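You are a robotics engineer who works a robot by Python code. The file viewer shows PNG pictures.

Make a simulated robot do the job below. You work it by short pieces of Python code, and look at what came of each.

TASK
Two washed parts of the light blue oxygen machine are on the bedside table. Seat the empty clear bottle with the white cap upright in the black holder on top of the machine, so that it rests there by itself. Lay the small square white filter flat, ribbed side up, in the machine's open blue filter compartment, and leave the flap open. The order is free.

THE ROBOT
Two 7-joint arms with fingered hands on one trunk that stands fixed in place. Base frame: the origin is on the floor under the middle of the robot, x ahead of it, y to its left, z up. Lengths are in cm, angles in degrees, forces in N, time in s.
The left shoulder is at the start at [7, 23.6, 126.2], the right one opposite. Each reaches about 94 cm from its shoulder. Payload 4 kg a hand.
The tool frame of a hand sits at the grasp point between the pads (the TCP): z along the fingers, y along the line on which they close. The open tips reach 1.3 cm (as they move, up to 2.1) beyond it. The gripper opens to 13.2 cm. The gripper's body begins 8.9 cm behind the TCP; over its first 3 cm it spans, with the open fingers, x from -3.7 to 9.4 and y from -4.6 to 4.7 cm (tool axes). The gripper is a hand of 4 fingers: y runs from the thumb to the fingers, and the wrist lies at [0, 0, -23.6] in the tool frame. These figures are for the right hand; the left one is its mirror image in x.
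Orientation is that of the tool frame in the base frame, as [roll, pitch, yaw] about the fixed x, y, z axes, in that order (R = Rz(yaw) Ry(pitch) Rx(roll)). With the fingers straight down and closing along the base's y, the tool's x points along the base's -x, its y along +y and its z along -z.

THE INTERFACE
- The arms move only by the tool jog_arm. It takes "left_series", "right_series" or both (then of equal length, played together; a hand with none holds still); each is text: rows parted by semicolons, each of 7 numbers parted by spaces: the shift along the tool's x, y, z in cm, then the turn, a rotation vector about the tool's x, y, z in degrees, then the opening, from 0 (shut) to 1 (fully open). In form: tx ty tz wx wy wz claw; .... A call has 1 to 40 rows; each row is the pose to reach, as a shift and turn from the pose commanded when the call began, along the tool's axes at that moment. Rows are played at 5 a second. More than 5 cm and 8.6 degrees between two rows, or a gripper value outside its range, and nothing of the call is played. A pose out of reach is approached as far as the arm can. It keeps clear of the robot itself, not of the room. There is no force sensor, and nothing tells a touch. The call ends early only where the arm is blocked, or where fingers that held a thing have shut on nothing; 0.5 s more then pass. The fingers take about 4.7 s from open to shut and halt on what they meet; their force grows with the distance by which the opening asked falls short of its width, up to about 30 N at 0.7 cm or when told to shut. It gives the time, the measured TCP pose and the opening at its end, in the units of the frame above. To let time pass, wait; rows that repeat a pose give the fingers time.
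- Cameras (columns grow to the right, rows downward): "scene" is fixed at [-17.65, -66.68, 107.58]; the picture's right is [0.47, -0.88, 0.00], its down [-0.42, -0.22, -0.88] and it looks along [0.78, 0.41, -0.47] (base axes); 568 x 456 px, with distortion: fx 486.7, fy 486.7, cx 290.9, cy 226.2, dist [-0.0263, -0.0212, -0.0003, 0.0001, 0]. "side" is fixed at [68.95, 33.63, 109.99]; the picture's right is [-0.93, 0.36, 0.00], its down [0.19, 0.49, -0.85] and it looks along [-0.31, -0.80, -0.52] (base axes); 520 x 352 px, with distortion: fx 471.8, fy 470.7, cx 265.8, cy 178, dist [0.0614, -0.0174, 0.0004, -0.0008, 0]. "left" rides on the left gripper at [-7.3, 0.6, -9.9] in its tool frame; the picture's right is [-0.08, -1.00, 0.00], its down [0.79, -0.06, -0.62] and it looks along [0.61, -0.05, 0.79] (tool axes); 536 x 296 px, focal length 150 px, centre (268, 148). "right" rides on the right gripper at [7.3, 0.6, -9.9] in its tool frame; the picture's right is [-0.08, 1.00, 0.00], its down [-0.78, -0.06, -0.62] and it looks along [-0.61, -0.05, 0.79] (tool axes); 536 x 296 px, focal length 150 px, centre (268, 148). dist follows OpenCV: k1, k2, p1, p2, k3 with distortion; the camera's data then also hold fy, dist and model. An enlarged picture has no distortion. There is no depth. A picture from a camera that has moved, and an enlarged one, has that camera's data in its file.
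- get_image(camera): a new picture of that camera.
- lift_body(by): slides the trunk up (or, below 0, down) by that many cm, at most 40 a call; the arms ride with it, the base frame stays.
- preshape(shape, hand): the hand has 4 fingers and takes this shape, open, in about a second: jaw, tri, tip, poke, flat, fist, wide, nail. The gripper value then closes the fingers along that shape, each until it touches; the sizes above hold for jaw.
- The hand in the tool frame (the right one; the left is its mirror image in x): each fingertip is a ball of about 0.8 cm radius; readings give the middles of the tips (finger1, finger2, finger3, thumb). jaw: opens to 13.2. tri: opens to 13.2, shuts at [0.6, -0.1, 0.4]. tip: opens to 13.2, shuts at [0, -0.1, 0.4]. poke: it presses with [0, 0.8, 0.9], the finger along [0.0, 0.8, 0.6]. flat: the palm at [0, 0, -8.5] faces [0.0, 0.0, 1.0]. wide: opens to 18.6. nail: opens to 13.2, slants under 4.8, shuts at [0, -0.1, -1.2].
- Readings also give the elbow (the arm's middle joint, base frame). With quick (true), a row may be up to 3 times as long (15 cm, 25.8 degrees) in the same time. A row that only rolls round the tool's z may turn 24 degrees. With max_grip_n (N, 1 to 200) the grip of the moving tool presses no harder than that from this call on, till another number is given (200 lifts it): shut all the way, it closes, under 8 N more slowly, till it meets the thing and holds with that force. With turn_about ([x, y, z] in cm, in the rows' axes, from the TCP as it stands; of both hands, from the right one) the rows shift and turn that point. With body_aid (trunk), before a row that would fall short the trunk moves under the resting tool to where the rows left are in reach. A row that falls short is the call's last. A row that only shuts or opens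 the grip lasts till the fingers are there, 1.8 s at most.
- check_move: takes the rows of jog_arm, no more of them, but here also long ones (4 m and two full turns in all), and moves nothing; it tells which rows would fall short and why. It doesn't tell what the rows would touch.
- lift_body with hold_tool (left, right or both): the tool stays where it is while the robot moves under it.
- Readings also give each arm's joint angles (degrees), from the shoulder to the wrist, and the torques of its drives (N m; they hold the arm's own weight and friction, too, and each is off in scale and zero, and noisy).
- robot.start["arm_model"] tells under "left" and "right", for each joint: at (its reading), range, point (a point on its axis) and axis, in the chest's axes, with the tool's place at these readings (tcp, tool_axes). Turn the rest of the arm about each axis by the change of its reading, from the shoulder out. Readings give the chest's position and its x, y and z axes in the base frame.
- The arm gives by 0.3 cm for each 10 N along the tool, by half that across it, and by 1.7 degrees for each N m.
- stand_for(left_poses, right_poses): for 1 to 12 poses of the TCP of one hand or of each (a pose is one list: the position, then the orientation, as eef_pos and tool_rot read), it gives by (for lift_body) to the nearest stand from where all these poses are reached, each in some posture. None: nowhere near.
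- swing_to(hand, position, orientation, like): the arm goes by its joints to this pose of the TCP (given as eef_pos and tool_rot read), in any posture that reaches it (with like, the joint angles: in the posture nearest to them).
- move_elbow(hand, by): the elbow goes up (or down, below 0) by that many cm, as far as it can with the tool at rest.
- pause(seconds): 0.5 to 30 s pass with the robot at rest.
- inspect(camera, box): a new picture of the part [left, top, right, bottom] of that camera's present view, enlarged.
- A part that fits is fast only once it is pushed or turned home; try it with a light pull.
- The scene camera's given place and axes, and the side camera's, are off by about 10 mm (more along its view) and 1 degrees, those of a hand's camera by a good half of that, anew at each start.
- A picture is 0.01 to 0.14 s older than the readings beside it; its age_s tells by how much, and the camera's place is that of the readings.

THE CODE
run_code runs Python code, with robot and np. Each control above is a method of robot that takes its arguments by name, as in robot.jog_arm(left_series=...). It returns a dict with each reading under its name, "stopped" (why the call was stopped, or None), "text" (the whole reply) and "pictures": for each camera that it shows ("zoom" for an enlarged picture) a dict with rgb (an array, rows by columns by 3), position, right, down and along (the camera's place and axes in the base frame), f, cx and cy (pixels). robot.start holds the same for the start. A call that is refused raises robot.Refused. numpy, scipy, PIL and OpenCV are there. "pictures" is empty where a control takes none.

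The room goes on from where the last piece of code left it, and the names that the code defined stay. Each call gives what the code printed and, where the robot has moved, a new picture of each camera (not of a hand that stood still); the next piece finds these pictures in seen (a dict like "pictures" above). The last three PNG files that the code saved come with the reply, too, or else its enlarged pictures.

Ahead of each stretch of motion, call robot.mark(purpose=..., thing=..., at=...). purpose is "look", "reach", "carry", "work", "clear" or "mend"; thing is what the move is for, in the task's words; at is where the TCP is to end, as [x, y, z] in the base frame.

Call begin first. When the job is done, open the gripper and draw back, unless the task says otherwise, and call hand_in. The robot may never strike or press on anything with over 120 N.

Request:
begin()

```text
The code runs in /workdir/runs/start0.
t: 0.0
left_eef_pos: [41.07, -2.13, 80.42]
left_tool_rot: [179.8, -0.1, 180.0]
left_width: 13.19
left_shape: jaw
left_fingertips: [[-2.26, 7.44, 0.48], [0.0, 7.27, 0.5], [2.31, 7.33, 0.46], [-0.03, -7.56, 0.38]]
left_joint angles: [7.3, -4.8, -37.4, 105.5, 1.5, -114.1, 126.3]
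left_joint torques: [13.76, -7.67, 0.29, 5.64, -0.04, -0.08, -0.01]
left_elbow: [13.76, 18.63, 92.37]
right_eef_pos: [34.96, -46.92, 75.98]
right_tool_rot: [-179.9, -0.1, -179.9]
right_width: 13.21
right_shape: jaw
right_fingertips: [[2.25, 7.37, 0.52], [0.01, 7.41, 0.54], [-2.26, 7.4, 0.54], [0.04, -7.48, 0.39]]
right_joint angles: [-2.7, 73.6, -18.1, 106.2, -74.4, -21.6, 15.4]
right_joint torques: [8.0, 18.66, 8.61, 0.47, 0.3, -0.32, -0.22]
right_elbow: [9.48, -56.56, 115.28]
trunk travel left (down, up): [-74.1, 19.9]
chest position: [0.28, -0.24, 126.14]
chest axes: [[1.0, 0.0002, -0.0021], [-0.0002, 1.0, 0.002], [0.0021, -0.002, 1.0]]
at 0 s; pictures: scene, right, left, side
```

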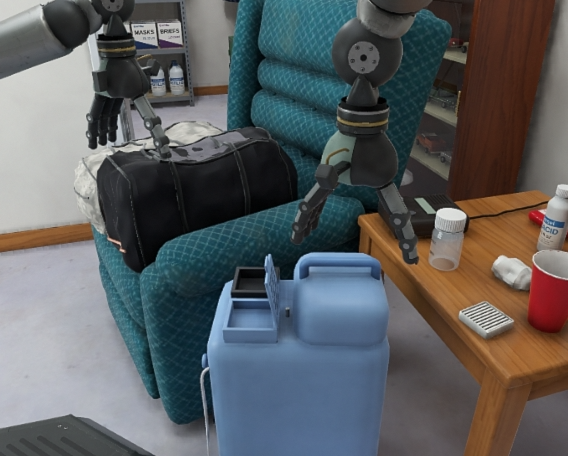

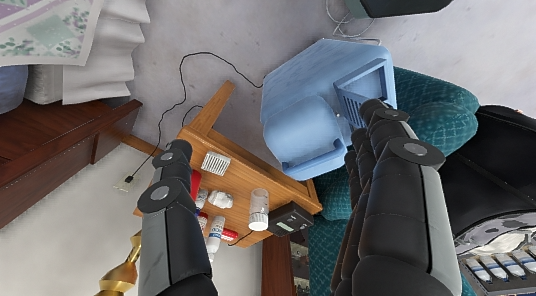

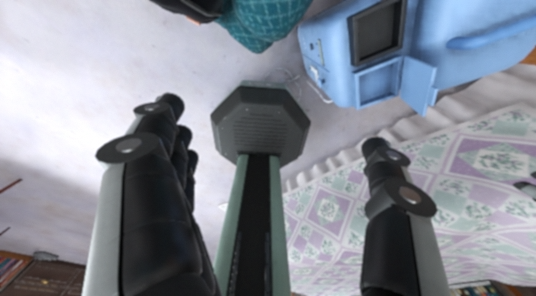

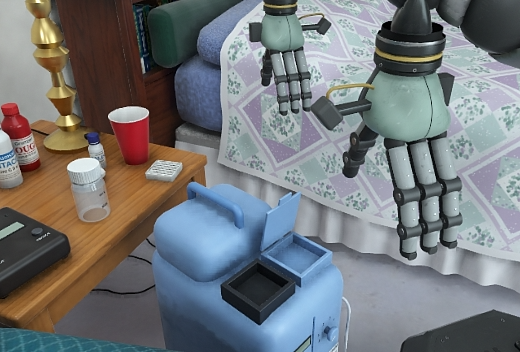

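```python
from PIL import Image
import json
print(robot.start.keys())
print(robot.start['arm_model'])
for k,v in robot.start['pictures'].items():
    print(k,{a:b for a,b in v.items() if a!='rgb'})
Z={}
def zoom(cam,box,name):
    r=robot.inspect(camera=cam,box=box)
    p=r['pictures']['zoom']
    Z[name]=p
    Image.fromarray(p['rgb']).save(name+'.png')
    print(name,p['rgb'].shape,{a:b for a,b in p.items() if a!='rgb'})
    return p
zoom('scene',[200,240,330,360],'sc_m')
zoom('side',[205,185,345,335],'si_m')
zoom('scene',[410,190,568,350],'sc_t')
```

```text
dict_keys(['stopped', 'text', 't', 'left_eef_pos', 'left_tool_rot', 'left_width', 'left_shape', 'left_fingertips', 'left_joint angles', 'left_joint torques', 'left_elbow', 'right_eef_pos', 'right_tool_rot', 'right_width', 'right_shape', 'right_fingertips', 'right_joint angles', 'right_joint torques', 'right_elbow', 'trunk travel left (down, up)', 'chest position', 'chest axes', 'pictures', 'arm_model'])
{'left': {'at': [7.28, -4.82, -37.38, 105.53, 1.52, -114.15, 126.27], 'range': [[-66.0, 170.0], [-23.0, 147.0], [-147.0, 147.0], [2.0, 144.0], [-84.0, 84.0], [-115.0, 115.0], [-172.0, 172.0]], 'point': [[6.74, 16.48, 0.01], [6.74, 23.81, -0.01], [8.08, 22.91, -10.3], [13.65, 18.92, -33.84], [34.82, 2.48, -25.13], [40.59, -1.75, -21.89], [40.61, -1.76, -27.39]], 'axis': [[0.0, -1.0, 0.002], [0.9917, 0.0003, 0.1287], [-0.1282, 0.086, 0.988], [-0.6106, -0.7918, -0.0103], [-0.3328, 0.2447, 0.9107], [-0.5913, -0.8064, 0.0006], [-0.0032, 0.0031, 1.0]], 'slides': [False, False, False, False, False, False, False], 'tcp': [40.67, -1.82, -45.52], 'tool_axes': [[-1.0, -0.0002, -0.0032], [-0.0002, 1.0, -0.0031], [0.0032, -0.0031, -1.0]]}, 'right': {'at': [-2.7, 73.61, -18.14, 106.16, -74.36, -21.65, 15.36], 'range': [[-66.0,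 170.0], [-23.0, 147.0], [-147.0, 147.0], [2.0, 144.0], [-84.0, 84.0], [-115.0, 115.0], [-172.0, 172.0]], 'point': [[6.74, -15.97, 0.07], [6.74, -23.29, 0.09], [6.61, -33.3, -2.83], [9.24, -56.36, -10.71], [35.3, -49.35, -18.85], [34.55, -46.6, -26.16], [34.56, -46.62, -31.66]], 'axis': [[0.0, -1.0, 0.002], [-0.999, 0.0001, 0.045], [-0.0127, -0.9599, -0.28], [0.3521, -0.2664, 0.8973], [0.2483, -0.8977, -0.3639], [0.9639, 0.2661, 0.0012], [0.0026, -0.0048, -1.0]], 'slides': [False, False, False, False, False, False, False], 'tcp': [34.61, -46.71, -49.8], 'tool_axes': [[-1.0, -0.0012, -0.0026], [-0.0012, 1.0, -0.0048], [0.0026, -0.0048, -1.0]]}}
scene {'position': array([-17.65, -66.68, 107.58]), 'right': array([ 0.4689, -0.8832,  0.    ]), 'down': array([-0.4165, -0.2211, -0.8818]), 'along': array([ 0.7789,  0.4135, -0.4715]), 'f': 486.7, 'cx': 290.9, 'cy': 226.2, 'fy': 486.7, 'dist': array([-0.0263, -0.0212, -0.0003,  0.0001,  0.    ]), 'model': 'radial', 'age_s': 0.042}
right {'position': array([ 27.65, -46.41,  85.9 ]), 'right': array([ 7.610e-02,  9.971e-01, -3.000e-04]), 'down': array([ 0.786 , -0.0599,  0.6153]), 'along': array([ 0.6134, -0.047 , -0.7884]), 'f': 150.0, 'cx': 268.0, 'cy': 148.0, 'age_s': 0.019}
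left {'position': array([48.22, -1.67, 90.23]), 'right': array([ 0.0774, -0.997 , -0.0022]), 'down': array([-0.7836, -0.0622,  0.6181]), 'along': array([-0.6164, -0.0461, -0.7861]), 'f': 150.0, 'cx': 268.0, 'cy': 148.0, 'age_s': 0.016}
side {'position': array([ 68.95,  33.63, 109.99]), 'right': array([-0.9323,  0.3617,  0.    ]), 'down': array([ 0.1888,  0.4866, -0.853 ]), 'along': array([-0.3086, -0.7952, -0.522 ]), 'f': 471.8, 'cx': 265.8, 'cy': 178.0, 'fy': 470.7, 'dist': array([ 0.0614, -0.0174,  0.0004, -0.0008,  0.    ]), 'model': 'radial', 'age_s': 0.102}
sc_m (453, 568, 3) {'position': array([-17.65, -66.68, 107.58]), 'right': array([ 0.4689, -0.8832,  0.    ]), 'down': array([-0.4165, -0.2211, -0.8818]), 'along': array([ 0.7789,  0.4135, -0.4715]), 'f': 1830.0, 'cx': 381.6, 'cy': -51.9, 'age_s': 0.042}
si_m (353, 520, 3) {'position': array([ 68.95,  33.63, 109.99]), 'right': array([-0.9323,  0.3617,  0.    ]), 'down': array([ 0.1888,  0.4866, -0.853 ]), 'along': array([-0.3086, -0.7952, -0.522 ]), 'f': 1115.9, 'cx': 238.2, 'cy': -16.6, 'age_s': 0.102}
sc_t (453, 568, 3) {'position': array([-17.65, -66.68, 107.58]), 'right': array([ 0.4689, -0.8832,  0.    ]), 'down': array([-0.4165, -0.2211, -0.8818]), 'along': array([ 0.7789,  0.4135, -0.4715]), 'f': 1359.9, 'cx': -267.5, 'cy': 102.0, 'age_s': 0.042}
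at 0 s; pictures: sc_m.png, si_m.png, sc_t.png
```

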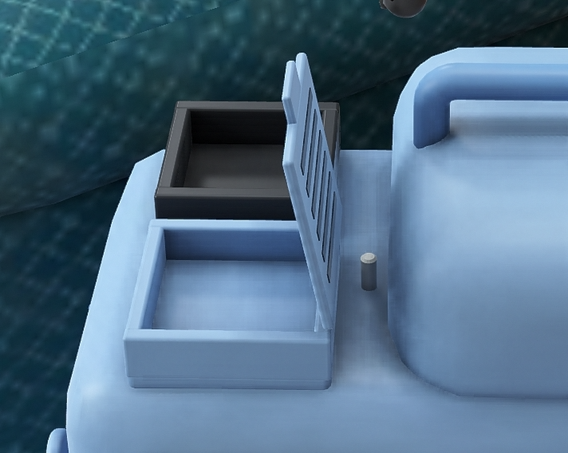

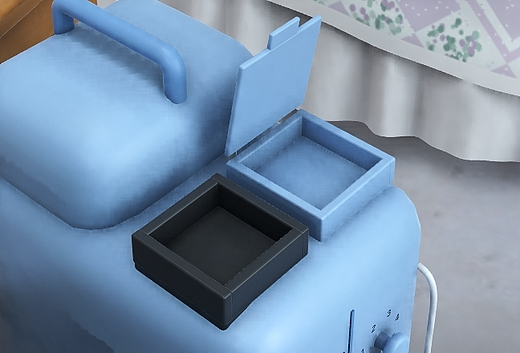

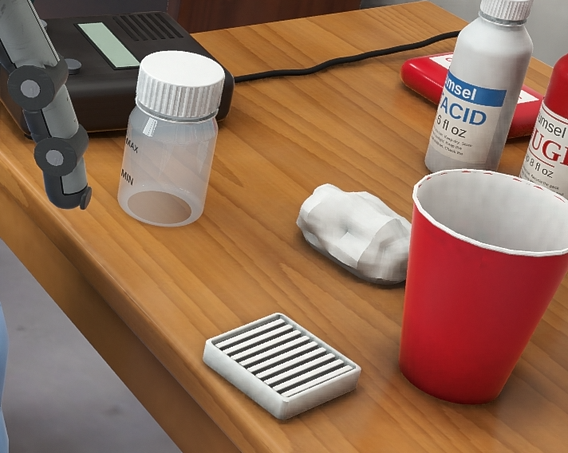

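```python
zoom('side',[50,95,210,235],'si_t')
zoom('right',[180,130,320,250],'r_t')
zoom('left',[320,0,460,125],'l_m')
```

```text
si_t (353, 520, 3) {'position': array([ 68.95,  33.63, 109.99]), 'right': array([-0.9323,  0.3617,  0.    ]), 'down': array([ 0.1888,  0.4866, -0.853 ]), 'along': array([-0.3086, -0.7952, -0.522 ]), 'f': 1190.3, 'cx': 598.9, 'cy': 209.2, 'age_s': 0.102}
r_t (296, 536, 3) {'position': array([ 27.65, -46.41,  85.9 ]), 'right': array([ 7.610e-02,  9.971e-01, -3.000e-04]), 'down': array([ 0.786 , -0.0599,  0.6153]), 'along': array([ 0.6134, -0.047 , -0.7884]), 'f': 370.0, 'cx': 312.4, 'cy': 44.4, 'age_s': 0.019}
l_m (296, 536, 3) {'position': array([48.22, -1.67, 90.23]), 'right': array([ 0.0774, -0.997 , -0.0022]), 'down': array([-0.7836, -0.0622,  0.6181]), 'along': array([-0.6164, -0.0461, -0.7861]), 'f': 355.2, 'cx': -20.9, 'cy': 350.5, 'age_s': 0.016}
at 0 s; pictures: si_t.png, r_t.png, l_m.png
```

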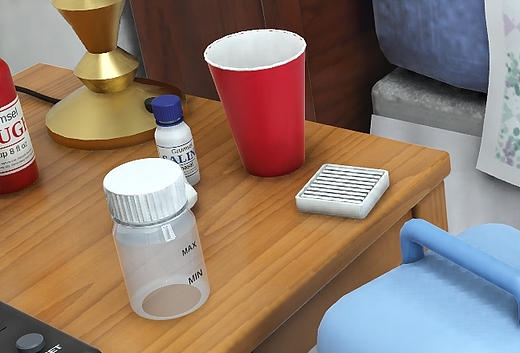

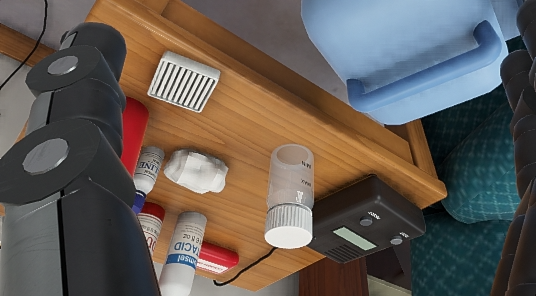

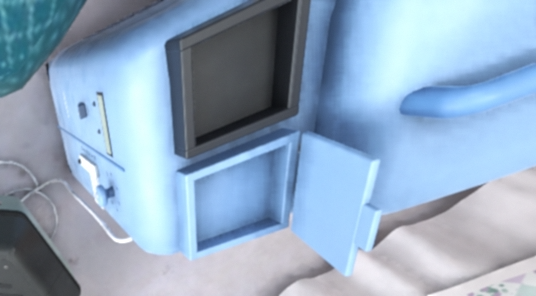

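```python
def big(name,s=2):
    im=Image.fromarray(Z[name]['rgb']); im=im.resize((im.width*s,im.height*s),Image.LANCZOS); im.save(name+'.png')
def zoom(cam,box,name,s=2):
    r=robot.inspect(camera=cam,box=box)
    p=r['pictures']['zoom']
    Z[name]=p
    big(name,s)
    p['s']=s
    return p
zoom('scene',[440,282,535,358],'sc_f')
zoom('side',[120,142,207,201],'si_f')
zoom('right',[170,140,260,190],'r_f')
```

```text
at 0 s; pictures: sc_f.png, si_f.png, r_f.png
```

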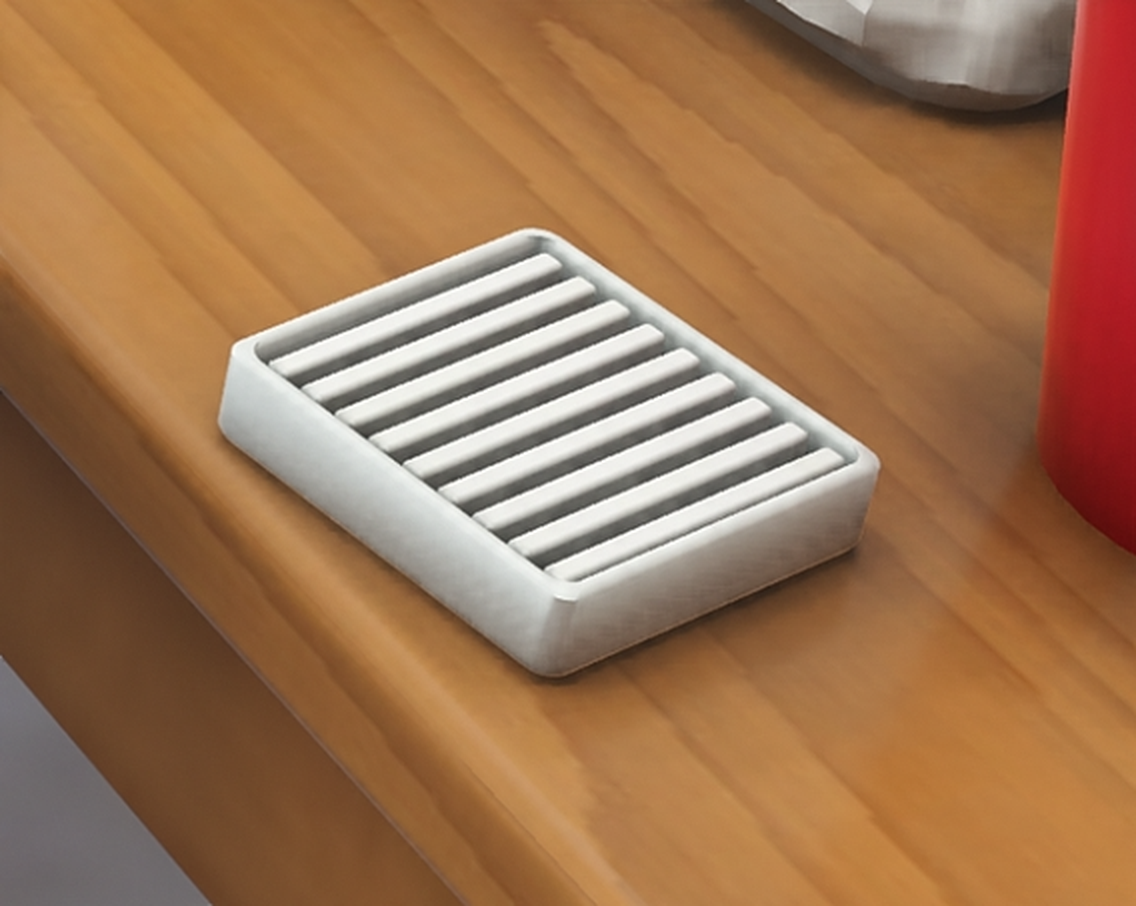

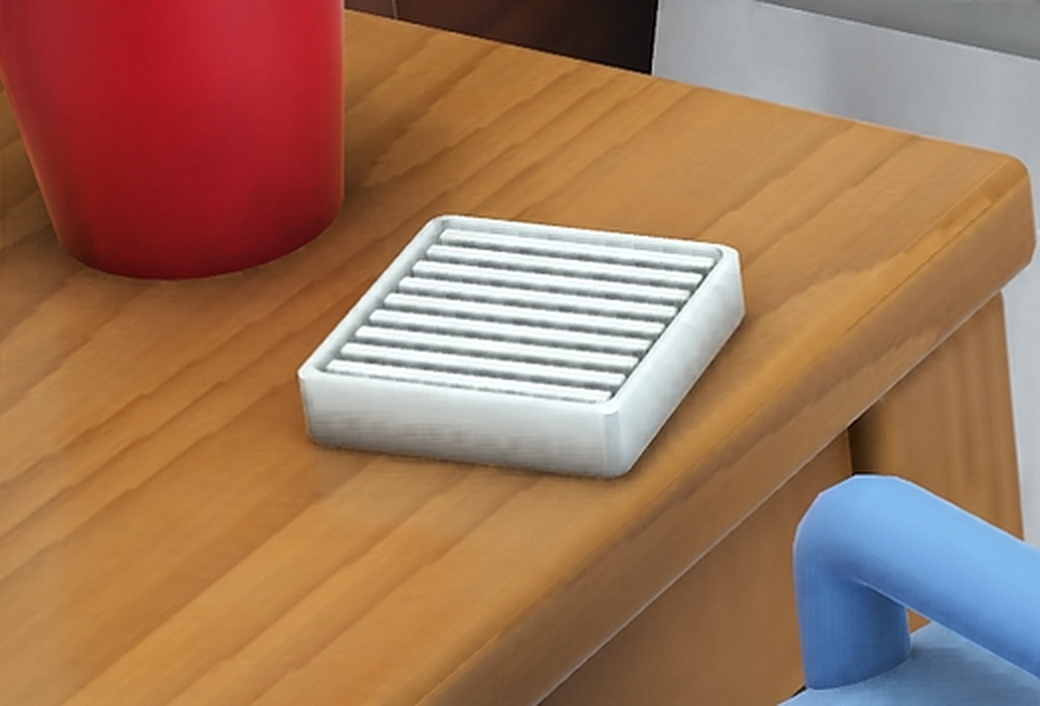

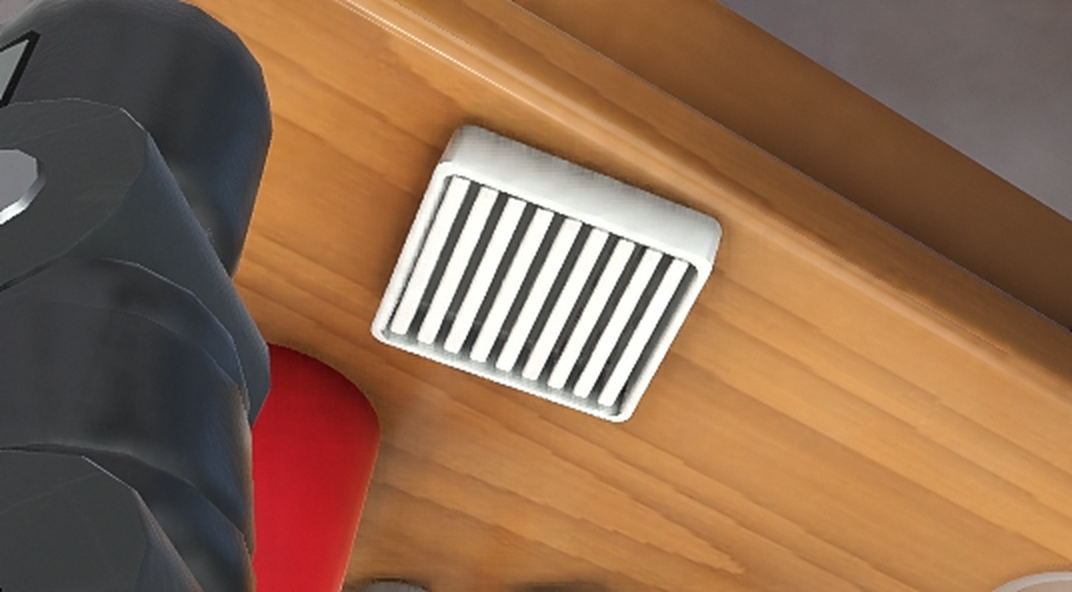

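```python
def ray(name,u,v):
    p=Z[name]; s=p.get('s',1)
    u=(u+0.5)/s-0.5; v=(v+0.5)/s-0.5
    d=p['along']+p['right']*(u-p['cx'])/p['f']+p['down']*(v-p['cy'])/p['f']
    return np.array(p['position'],float),d/np.linalg.norm(d)
def tri(obs):
    A=np.zeros((3,3));b=np.zeros(3);rs=[ray(*o) for o in obs]
    for o,d in rs:
        M=np.eye(3)-np.outer(d,d);A+=M;b+=M@o
    x=np.linalg.solve(A,b)
    return x,[round(float(np.linalg.norm(np.cross(x-o,d))),2) for o,d in rs]
def onz(name,u,v,z):
    o,d=ray(name,u,v); return o+d*(z-o[2])/d[2]
np.set_printoptions(precision=2,suppress=True)
P={}
P['fA']=[('sc_f',226,347),('si_f',614,412),('r_f',714,262)]
P['fB']=[('sc_f',537,223),('si_f',295,375),('r_f',626,425)]
P['fC']=[('sc_f',888,462),('si_f',438,212),('r_f',368,337)]
P['fD']=[('sc_f',565,606),('si_f',742,248),('r_f',443,159)]
for k in P: print(k,*tri(P[k]))
zoom('scene',[205,250,320,350],'sc_m')
zoom('side',[212,222,342,332],'si_m')
zoom('left',[330,0,450,120],'l_m')
```

```text
fA [ 56.11 -60.15  54.23] [0.74, 0.54, 0.69]
fB [ 61.58 -63.79  54.25] [0.73, 0.55, 0.74]
fC [ 57.87 -69.3   54.26] [0.63, 0.58, 0.65]
fD [ 52.44 -65.61  54.18] [0.64, 0.56, 0.63]
at 0 s; pictures: sc_m.png, si_m.png, l_m.png
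```

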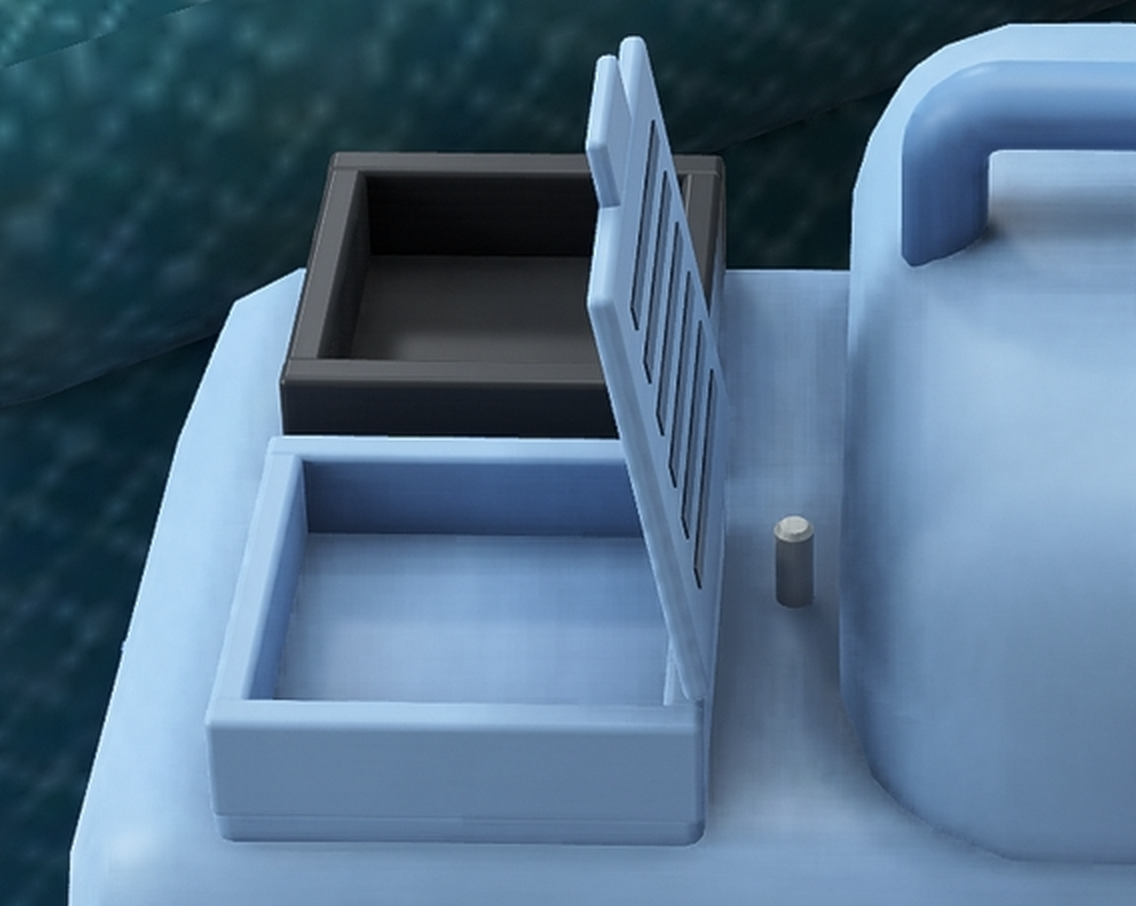

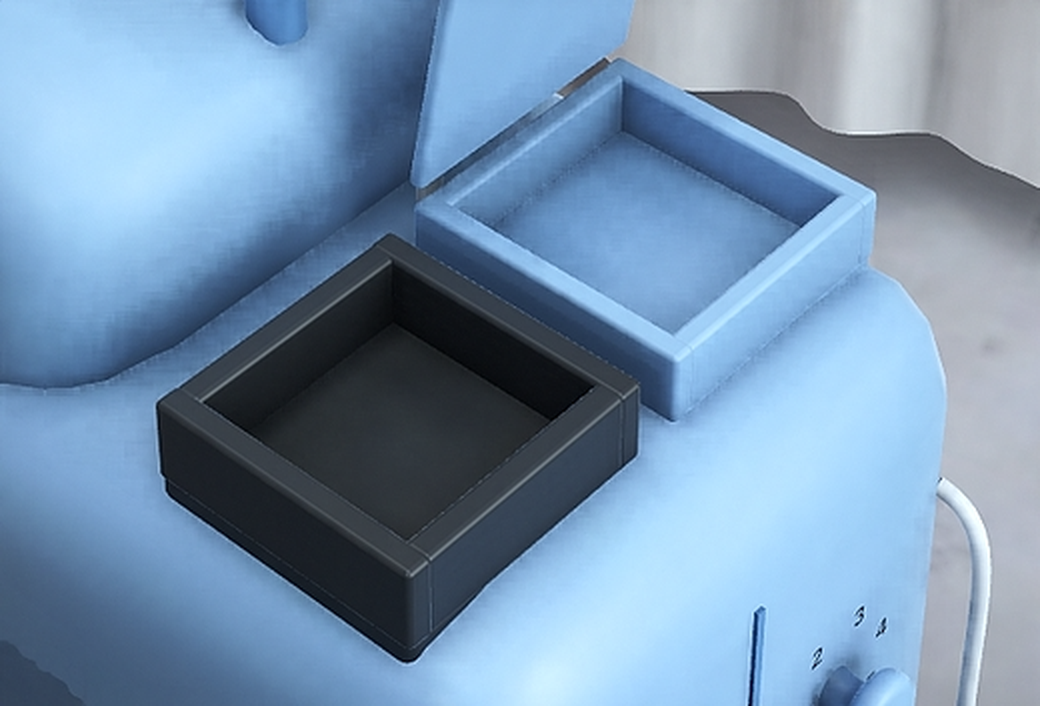

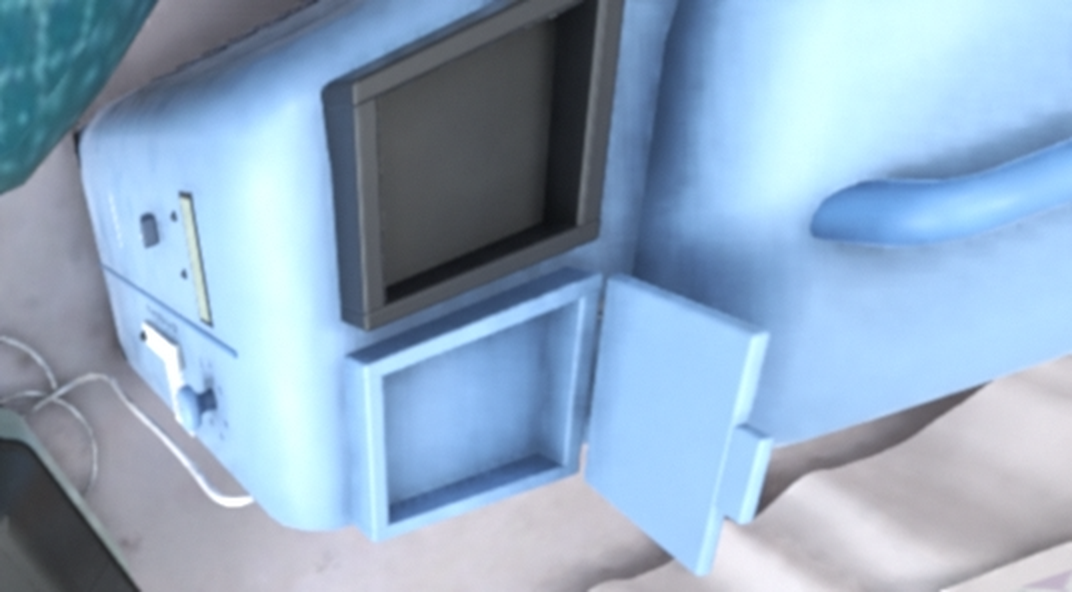

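```python
P['c1']=[('sc_m',248,699),('si_m',841,196),('l_m',389,524)]
P['c2']=[('sc_m',302,459),('si_m',674,334),('l_m',382,376)]
P['c3']=[('si_m',447,205),('l_m',577,301)]
P['c4']=[('sc_m',668,703),('si_m',621,77),('l_m',563,466)]
P['c4b']=[('si_m',623,131),('l_m',535,454)]
P['h1']=[('sc_m',317,358),('si_m',595,387),('l_m',385,305)]
P['h2']=[('sc_m',358,170),('si_m',408,541),('l_m',374,98)]
P['h3']=[('sc_m',686,175),('si_m',201,401)]
P['h4']=[('si_m',391,260),('l_m',576,225)]
P['h4b']=[('si_m',394,323),('l_m',543,221)]
P['fl1']=[('sc_m',597,297),('l_m',703,572)]
P['fl2']=[('sc_m',632,40),('l_m',760,333)]
for k in P: print(k,*tri(P[k]))
zoom('scene',[400,200,495,276],'sc_b')
zoom('side',[40,152,150,228],'si_b')
zoom('right',[215,182,305,236],'r_b')
```

```text
fA [ 56.11 -60.15  54.23] [0.74, 0.54, 0.69]
fB [ 61.58 -63.79  54.25] [0.73, 0.55, 0.74]
fC [ 57.87 -69.3   54.26] [0.63, 0.58, 0.65]
fD [ 52.44 -65.61  54.18] [0.64, 0.56, 0.63]
c1 [ 34.51 -26.06  52.82] [0.54, 1.01, 0.51]
c2 [ 41.36 -22.64  52.69] [0.56, 0.97, 0.44]
c3 [ 44.71 -30.32  51.9 ] [0.62, 0.62]
c4 [ 38.13 -33.25  52.9 ] [0.46, 0.93, 0.49]
c4b [ 37.34 -34.39  49.35] [0.7, 0.7]
h1 [ 44.22 -21.26  52.98] [0.45, 0.9, 0.49]
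h2 [ 50.81 -17.9   52.9 ] [0.47, 0.86, 0.39]
h3 [ 54.05 -24.41  52.76] [0.67, 0.67]
h4 [ 47.38 -27.88  52.73] [0.68, 0.68]
h4b [ 47.32 -28.08  50.23] [0.76, 0.76]
fl1 [ 37.28 -33.07  63.04] [0.13, 0.13]
fl2 [ 45.46 -29.03  62.81] [0.15, 0.15]
at 0 s; pictures: sc_b.png, si_b.png, r_b.png
```

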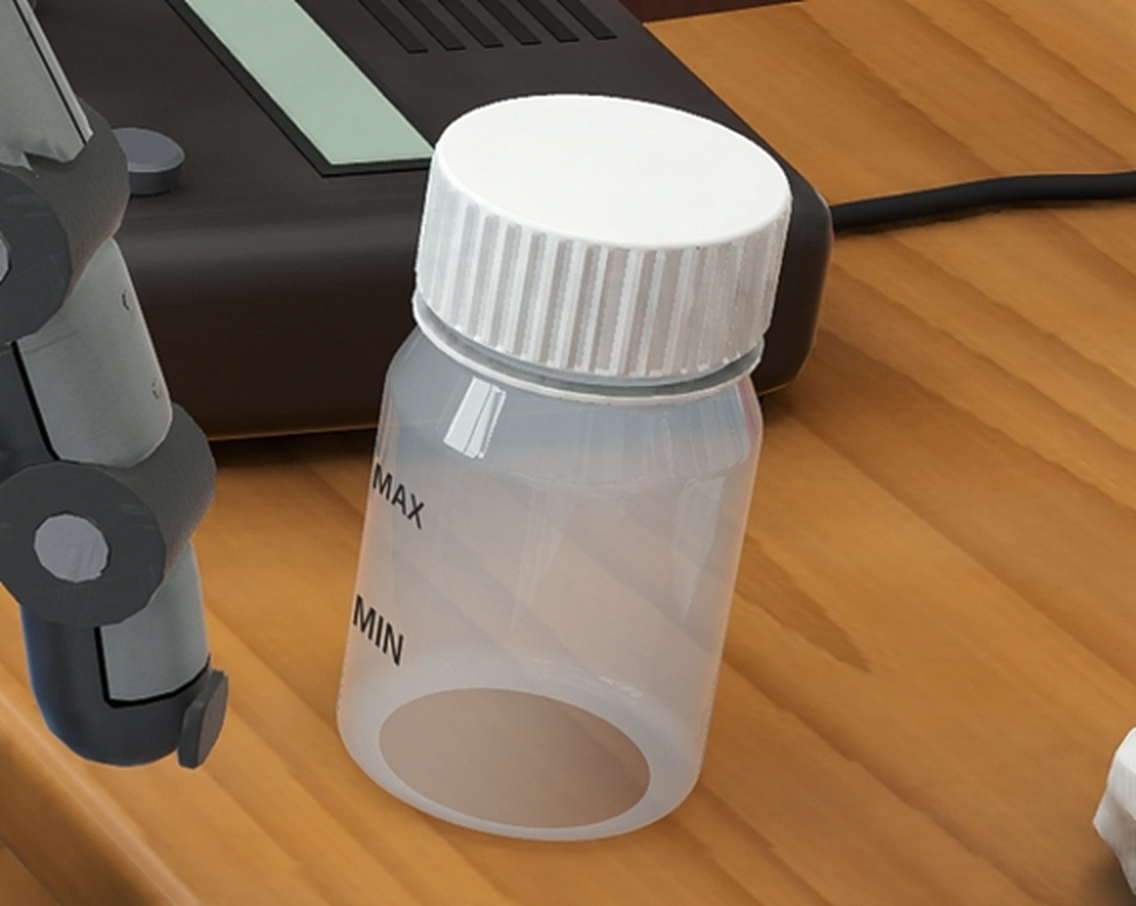

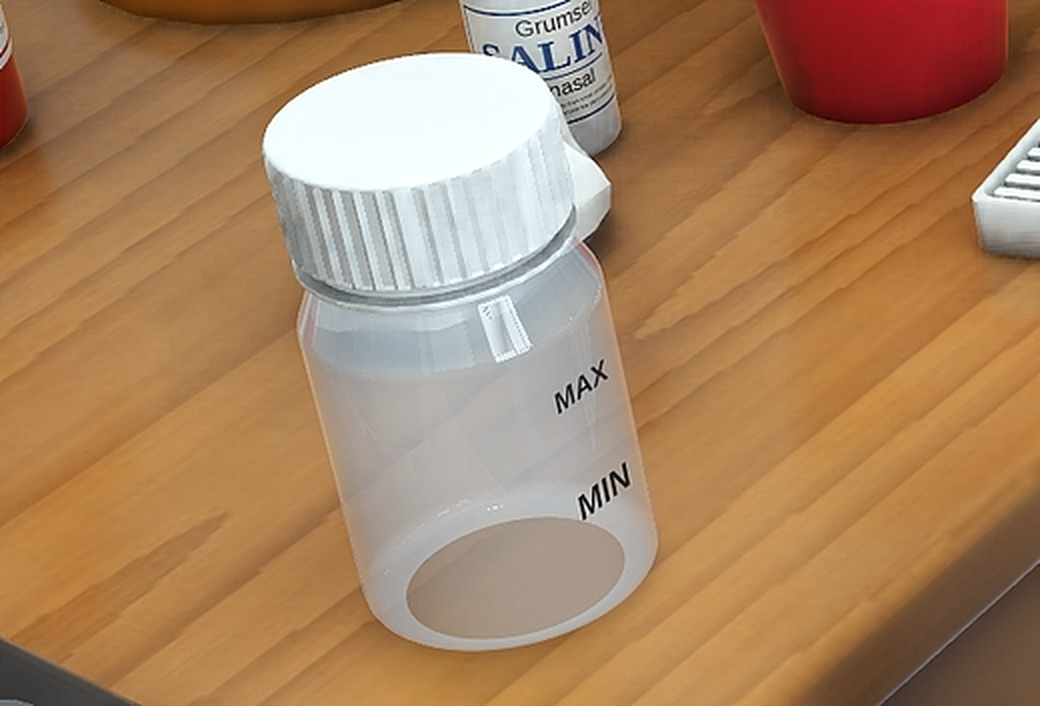

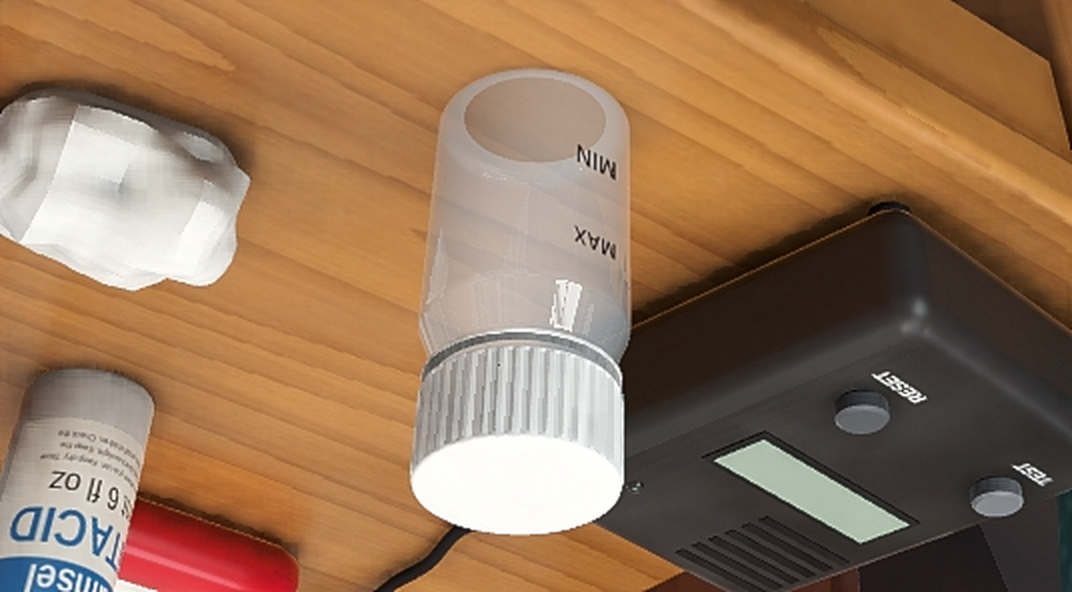

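```python
from scipy.spatial.transform import Rotation as Rot
from PIL import ImageDraw
P['bt']=[('sc_b',612,171),('si_b',408,122),('r_b',517,484)]
P['bb']=[('sc_b',514,757),('si_b',516,577),('r_b',535,119)]
for k in ['bt','bb']: print(k,*tri(P[k]))
def Rm(rpy): return Rot.from_euler('xyz',rpy,degrees=True).as_matrix()
def proj(name,X):
    p=Z[name]; s=p.get('s',1); d=np.array(X)-p['position']
    u=p['cx']+p['f']*(d@p['right'])/(d@p['along']); v=p['cy']+p['f']*(d@p['down'])/(d@p['along'])
    return np.array([(u+.5)*s-.5,(v+.5)*s-.5])
def tips(st,h): return np.array(st[h+'_eef_pos'])+np.array(st[h+'_fingertips'])@Rm(st[h+'_tool_rot']).T
def drawtips(name,T):
    im=Image.open(name+'.png');d=ImageDraw.Draw(im);p=Z[name]
    for X in T:
        u,v=proj(name,X); r=0.8*p['f']*p['s']/((X-p['position'])@p['along'])
        d.ellipse([u-r,v-r,u+r,v+r],outline='red'); print(name,X,round(u),round(v),round(r))
    im.save(name+'.png')
S0=robot.start
zoom('scene',[280,165,430,285],'sc_rh'); drawtips('sc_rh',tips(S0,'right'))
zoom('side',[235,55,335,123],'si_rh'); drawtips('si_rh',tips(S0,'right'))
zoom('side',[320,150,490,266],'si_lh'); drawtips('si_lh',tips(S0,'left'))
```

```text
bt [ 73.31 -53.61  64.37] [0.86, 0.43, 0.88]
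bb [ 73.33 -53.63  52.65] [0.89, 0.5, 0.86]
sc_rh [ 32.7  -39.55  75.45] 65 539 45
sc_rh [ 34.94 -39.51  75.43] 120 487 44
sc_rh [ 37.21 -39.52  75.42] 176 436 42
sc_rh [ 34.93 -54.4   75.6 ] 913 677 48
si_rh [ 32.7  -39.55  75.45] 733 549 45
si_rh [ 34.94 -39.51  75.43] 619 569 45
si_rh [ 37.21 -39.52  75.42] 500 588 46
si_rh [ 34.93 -54.4   75.6 ] 315 285 40
si_lh [43.33  5.31 79.96] 531 607 50
si_lh [41.07  5.14 79.95] 641 569 49
si_lh [38.76  5.2  79.99] 760 537 48
si_lh [41.1  -9.69 80.01] 185 133 39
at 0 s; pictures: sc_rh.png, si_rh.png, si_lh.png
```

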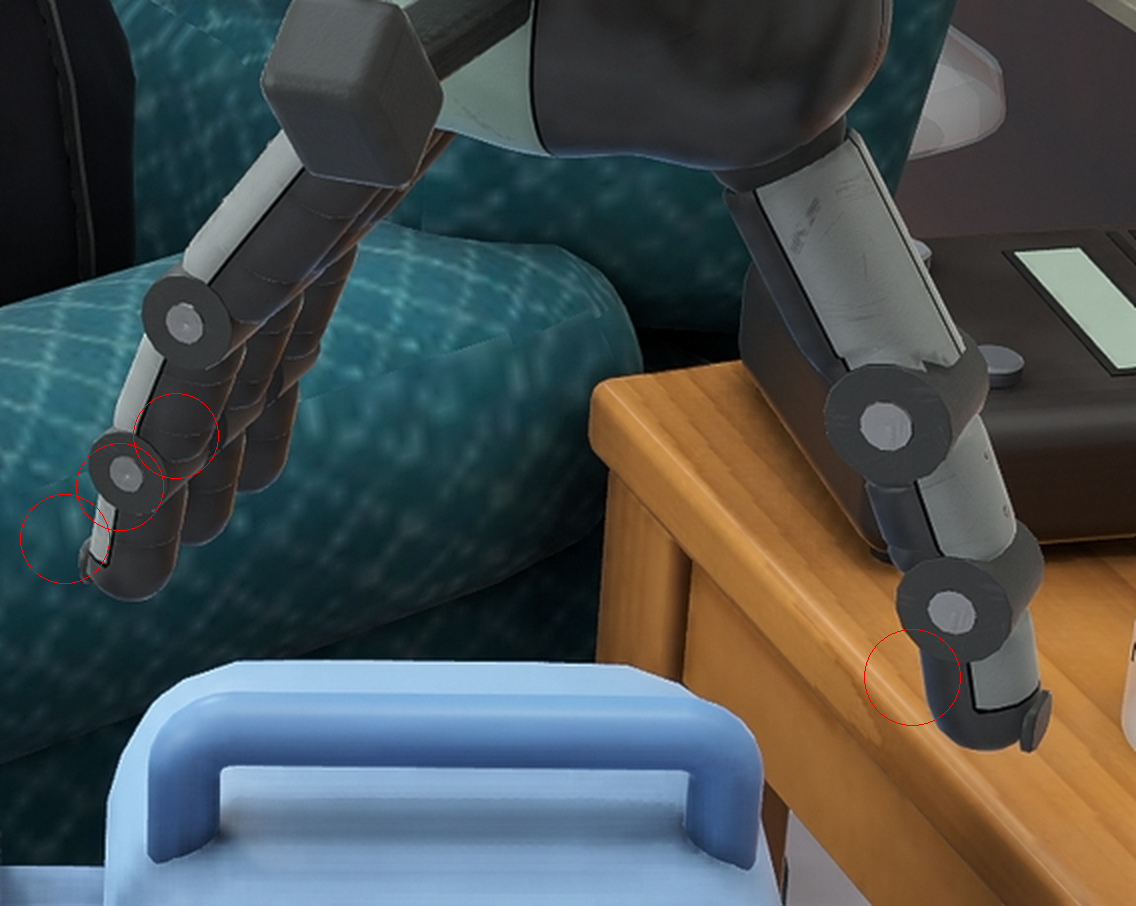

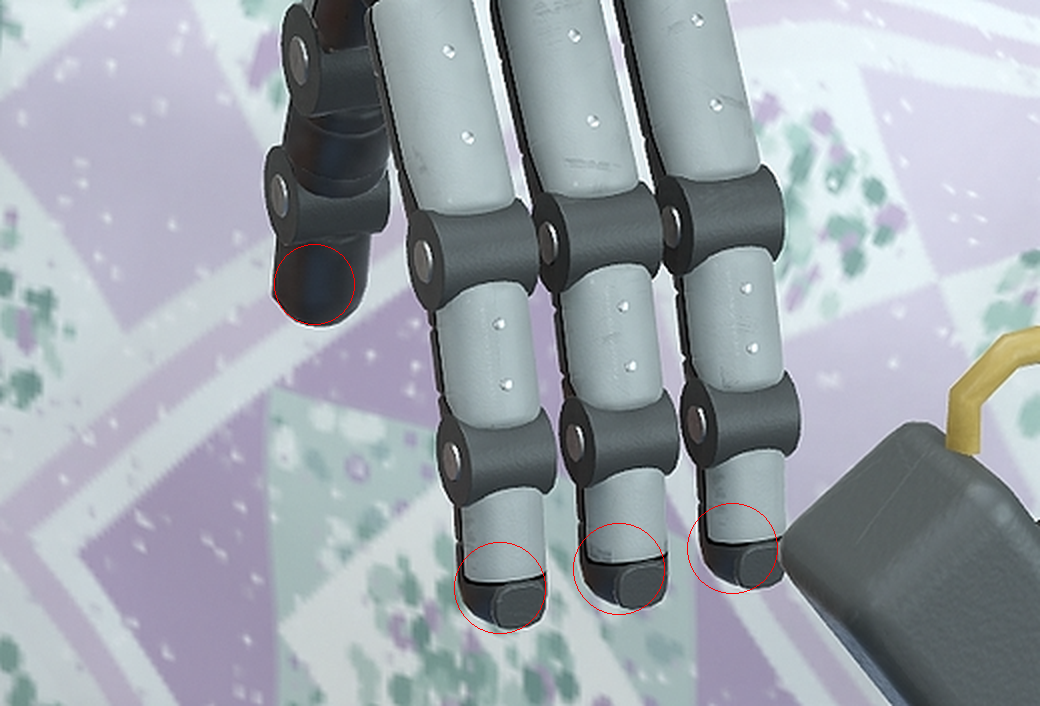

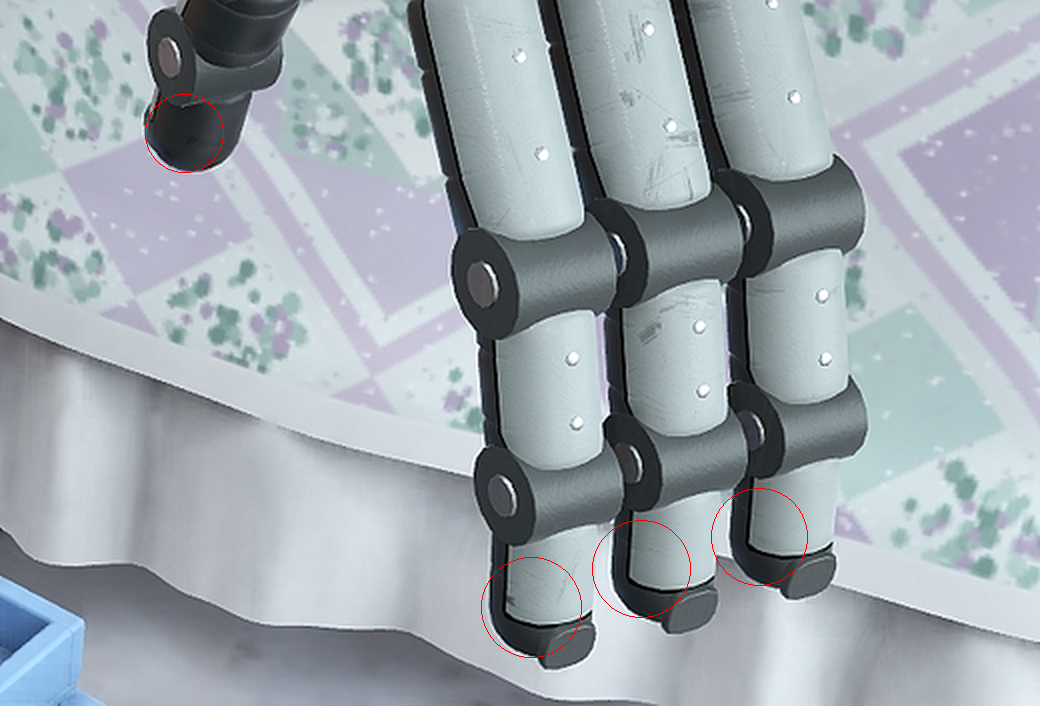

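```python
zoom('scene',[75,85,185,173],'sc_lh'); drawtips('sc_lh',tips(S0,'left'))
zoom('right',[120,60,460,248],'r_h'); drawtips('r_h',tips(S0,'right'))
zoom('right',[300,45,420,135],'r_m')
```

```text
sc_lh [43.33  5.31 79.96] 298 519 44
sc_lh [41.07  5.14 79.95] 208 555 45
sc_lh [38.76  5.2  79.99] 101 589 46
sc_lh [41.1  -9.69 80.01] 845 681 48
r_h [ 32.7  -39.55  75.45] 777 154 34
r_h [ 34.94 -39.51  75.43] 751 235 30
r_h [ 37.21 -39.52  75.42] 728 300 27
r_h [ 34.93 -54.4   75.6 ] 197 273 29
at 0 s; pictures: sc_lh.png, r_h.png, r_m.png
```

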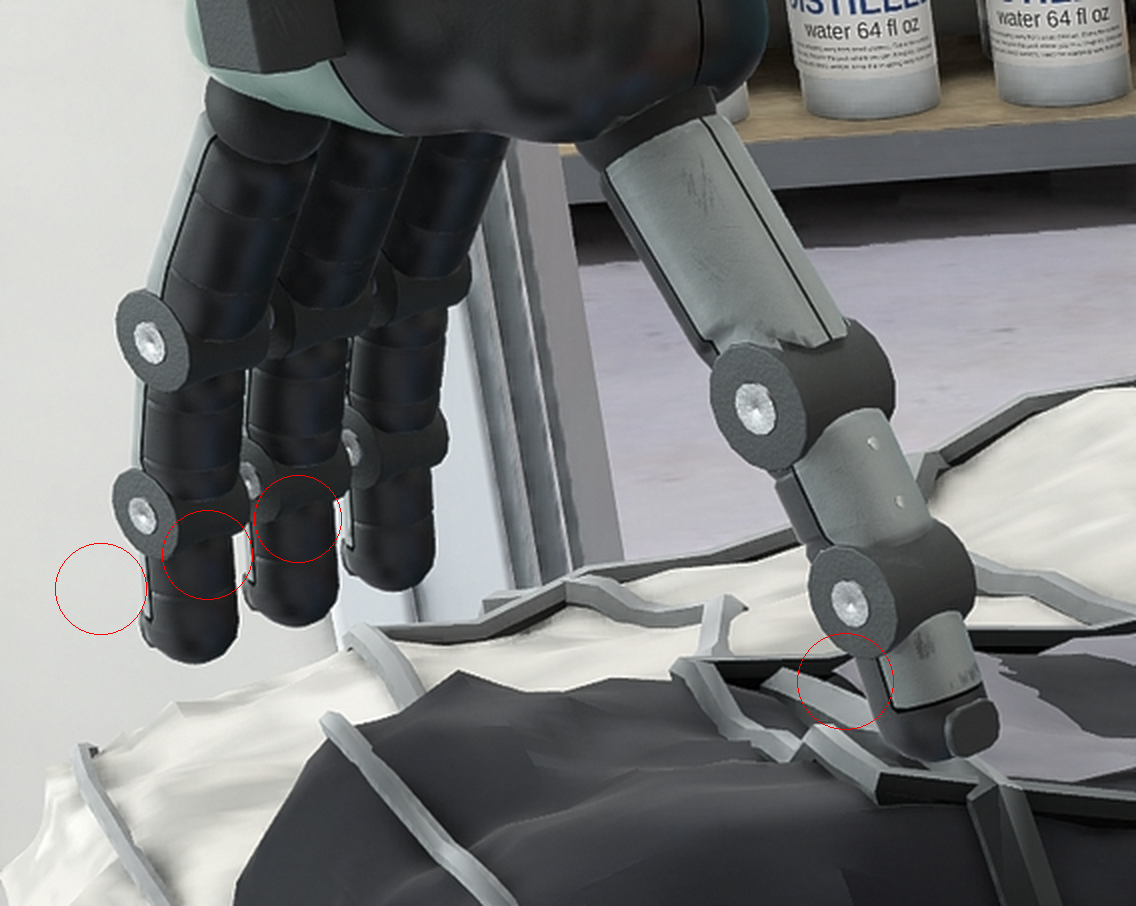

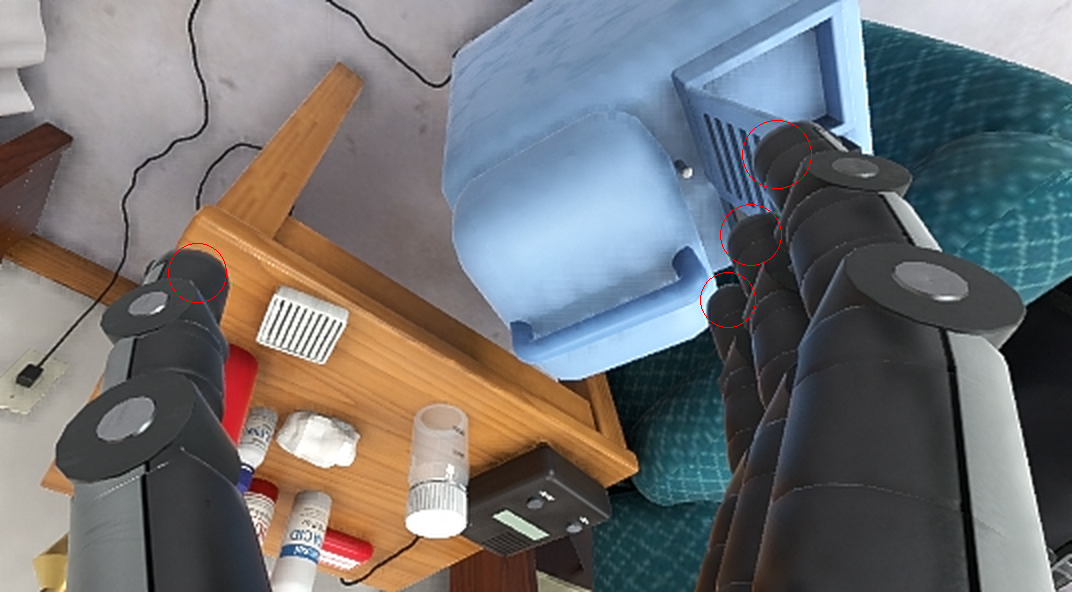

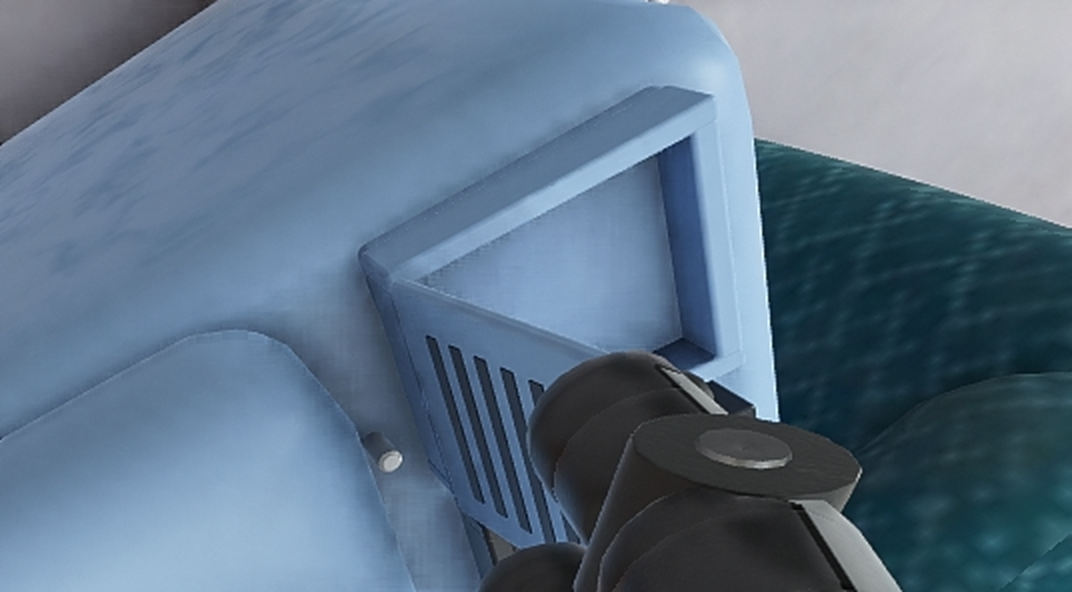

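```python
from scipy.optimize import least_squares
P['c1'].append(('r_m',692,133)); P['c2'].append(('r_m',716,358))
P['c2b']=[('sc_m',308,533),('r_m',682,338)]
P['pin']=[('sc_m',794,526),('r_m',390,461)]
P['hub1']=[('sc_rh',952,611),('r_h',147,302)]
P['hub2']=[('sc_rh',885,426),('r_h',126,418)]
P['hub3']=[('sc_rh',125,474),('r_m',743,447)]
P['hub4']=[('sc_rh',184,323),('r_h',930,279)]
TR=tips(S0,'right');TL=tips(S0,'left')
ANCH=[]
for n,T,uv in [('sc_rh',TR,[(134,556),(192,501),(247,451),(980,696)]),('si_rh',TR,[(741,545),(622,565),(501,585),(319,280)]),
  ('si_lh',TL,[(541,606),(663,569),(781,538),(192,126)]),('sc_lh',TL,[(391,545),(294,580),(192,616),(935,706)]),('r_h',TR,[(789,157),(758,243),(734,307),(193,283)])]:
    for X,(u,v) in zip(T,uv): ANCH.append((n,u,v,X))
CAM={'sc':0,'si':1,'r':2,'l':3}
COR=np.zeros((4,6))
def camof(name,cor=None):
    cor=COR if cor is None else cor
    p=Z[name]; c=cor[CAM[name.split('_')[0]]]
    B=np.stack([p['right'],p['down'],p['along']],1)
    return np.array(p['position'])+B@c[:3], B@Rot.from_rotvec(np.radians(c[3:])).as_matrix()
def ray(name,u,v,cor=None):
    p=Z[name]; s=p.get('s',1); o,B=camof(name,cor)
    u=(u+0.5)/s-0.5; v=(v+0.5)/s-0.5
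    d=B@np.array([(u-p['cx'])/p['f'],(v-p['cy'])/p['f'],1])
    return o,d/np.linalg.norm(d)
def proj(name,X):
    p=Z[name]; s=p.get('s',1); o,B=camof(name); d=B.T@(np.array(X)-o)
    u=p['cx']+p['f']*d[0]/d[2]; v=p['cy']+p['f']*d[1]/d[2]
    return np.array([(u+.5)*s-.5,(v+.5)*s-.5])
def bundle():
    global COR,X3
    keys=list(P)
    x0=np.concatenate([COR.ravel()]+[tri(P[k])[0] for k in keys])
    sig=np.array([[.7,.7,1.2,.7,.7,.7]]*2+[[.35,.35,.6,.4,.4,.4]]*2)
    def res(x):
        cor=x[:24].reshape(4,6); r=list((cor/sig).ravel())
        for i,k in enumerate(keys):
            X=x[24+3*i:27+3*i]
            for ob in P[k]:
                o,d=ray(*ob,cor); r+=list(np.cross(X-o,d)/0.06)
        for n,u,v,X in ANCH:
            o,d=ray(n,u,v,cor); r+=list(np.cross(X-o,d)/0.15)
        return np.array(r)
    s=least_squares(res,x0,loss='soft_l1')
    COR=s.x[:24].reshape(4,6); print(COR,s.cost)
    X3={k:tri(P[k])[0] for k in keys}
    for k in keys: print(k,*tri(P[k]))
    print([round(float(np.linalg.norm(np.cross(X-ray(n,u,v)[0],ray(n,u,v)[1]))),2) for n,u,v,X in ANCH])
bundle()
```

```text
[[-0.57 -0.22  0.01  0.09 -0.59  0.06]
 [ 0.22  0.32  0.88  0.25 -0.2   0.06]
 [-0.01 -0.21  0.37  0.26 -0.14  0.11]
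 [-0.93 -0.02  0.82  0.18 -0.09 -0.01]] 14.918268287298128
fA [ 55.68 -59.39  54.59] [0.02, 0.01, 0.02]
fB [ 61.08 -62.97  54.59] [0.02, 0.01, 0.02]
fC [ 57.41 -68.4   54.62] [0.0, 0.02, 0.02]
fD [ 52.05 -64.77  54.57] [0.02, 0.01, 0.02]
c1 [ 34.47 -24.91  53.19] [0.02, 0.03, 0.06, 0.06]
c2 [ 41.25 -21.49  53.18] [0.02, 0.06, 0.02, 0.05]
c3 [ 44.79 -28.75  52.91] [0.09, 0.09]
c4 [ 38.07 -32.03  53.23] [0.05, 0.01, 0.05]
c4b [ 37.96 -31.99  51.17] [0.01, 0.01]
h1 [ 44.03 -20.1   53.51] [0.07, 0.06, 0.06]
h2 [ 50.47 -16.77  53.53] [0.03, 0.05, 0.03]
h3 [ 53.77 -23.37  53.47] [0.03, 0.03]
h4 [ 47.35 -26.52  53.57] [0.02, 0.02]
h4b [ 47.31 -26.64  51.23] [0.06, 0.06]
fl1 [ 37.11 -31.45  62.98] [0.02, 0.02]
fl2 [ 45.11 -27.44  62.89] [0.03, 0.03]
bt [ 72.75 -52.91  64.5 ] [0.01, 0.01, 0.01]
bb [ 72.7  -52.92  52.97] [0.02, 0.01, 0.02]
c2b [ 41.29 -21.49  51.27] [0.01, 0.01]
pin [ 44.31 -31.38  52.96] [0.01, 0.01]
hub1 [ 33.84 -53.91  77.68] [0.0, 0.0]
hub2 [ 33.78 -52.51  80.76] [0.01, 0.01]
hub3 [ 31.82 -39.83  77.64] [0.0, 0.0]
hub4 [ 31.74 -41.    80.85] [0.0, 0.0]
[0.03, 0.09, 0.08, 0.11, 0.02, 0.05, 0.07, 0.04, 0.06, 0.09, 0.05, 0.06, 0.09, 0.06, 0.0, 0.04, 0.09, 0.06, 0.1, 0.05]
at 0 s; pictures: none, as the robot has not moved
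```

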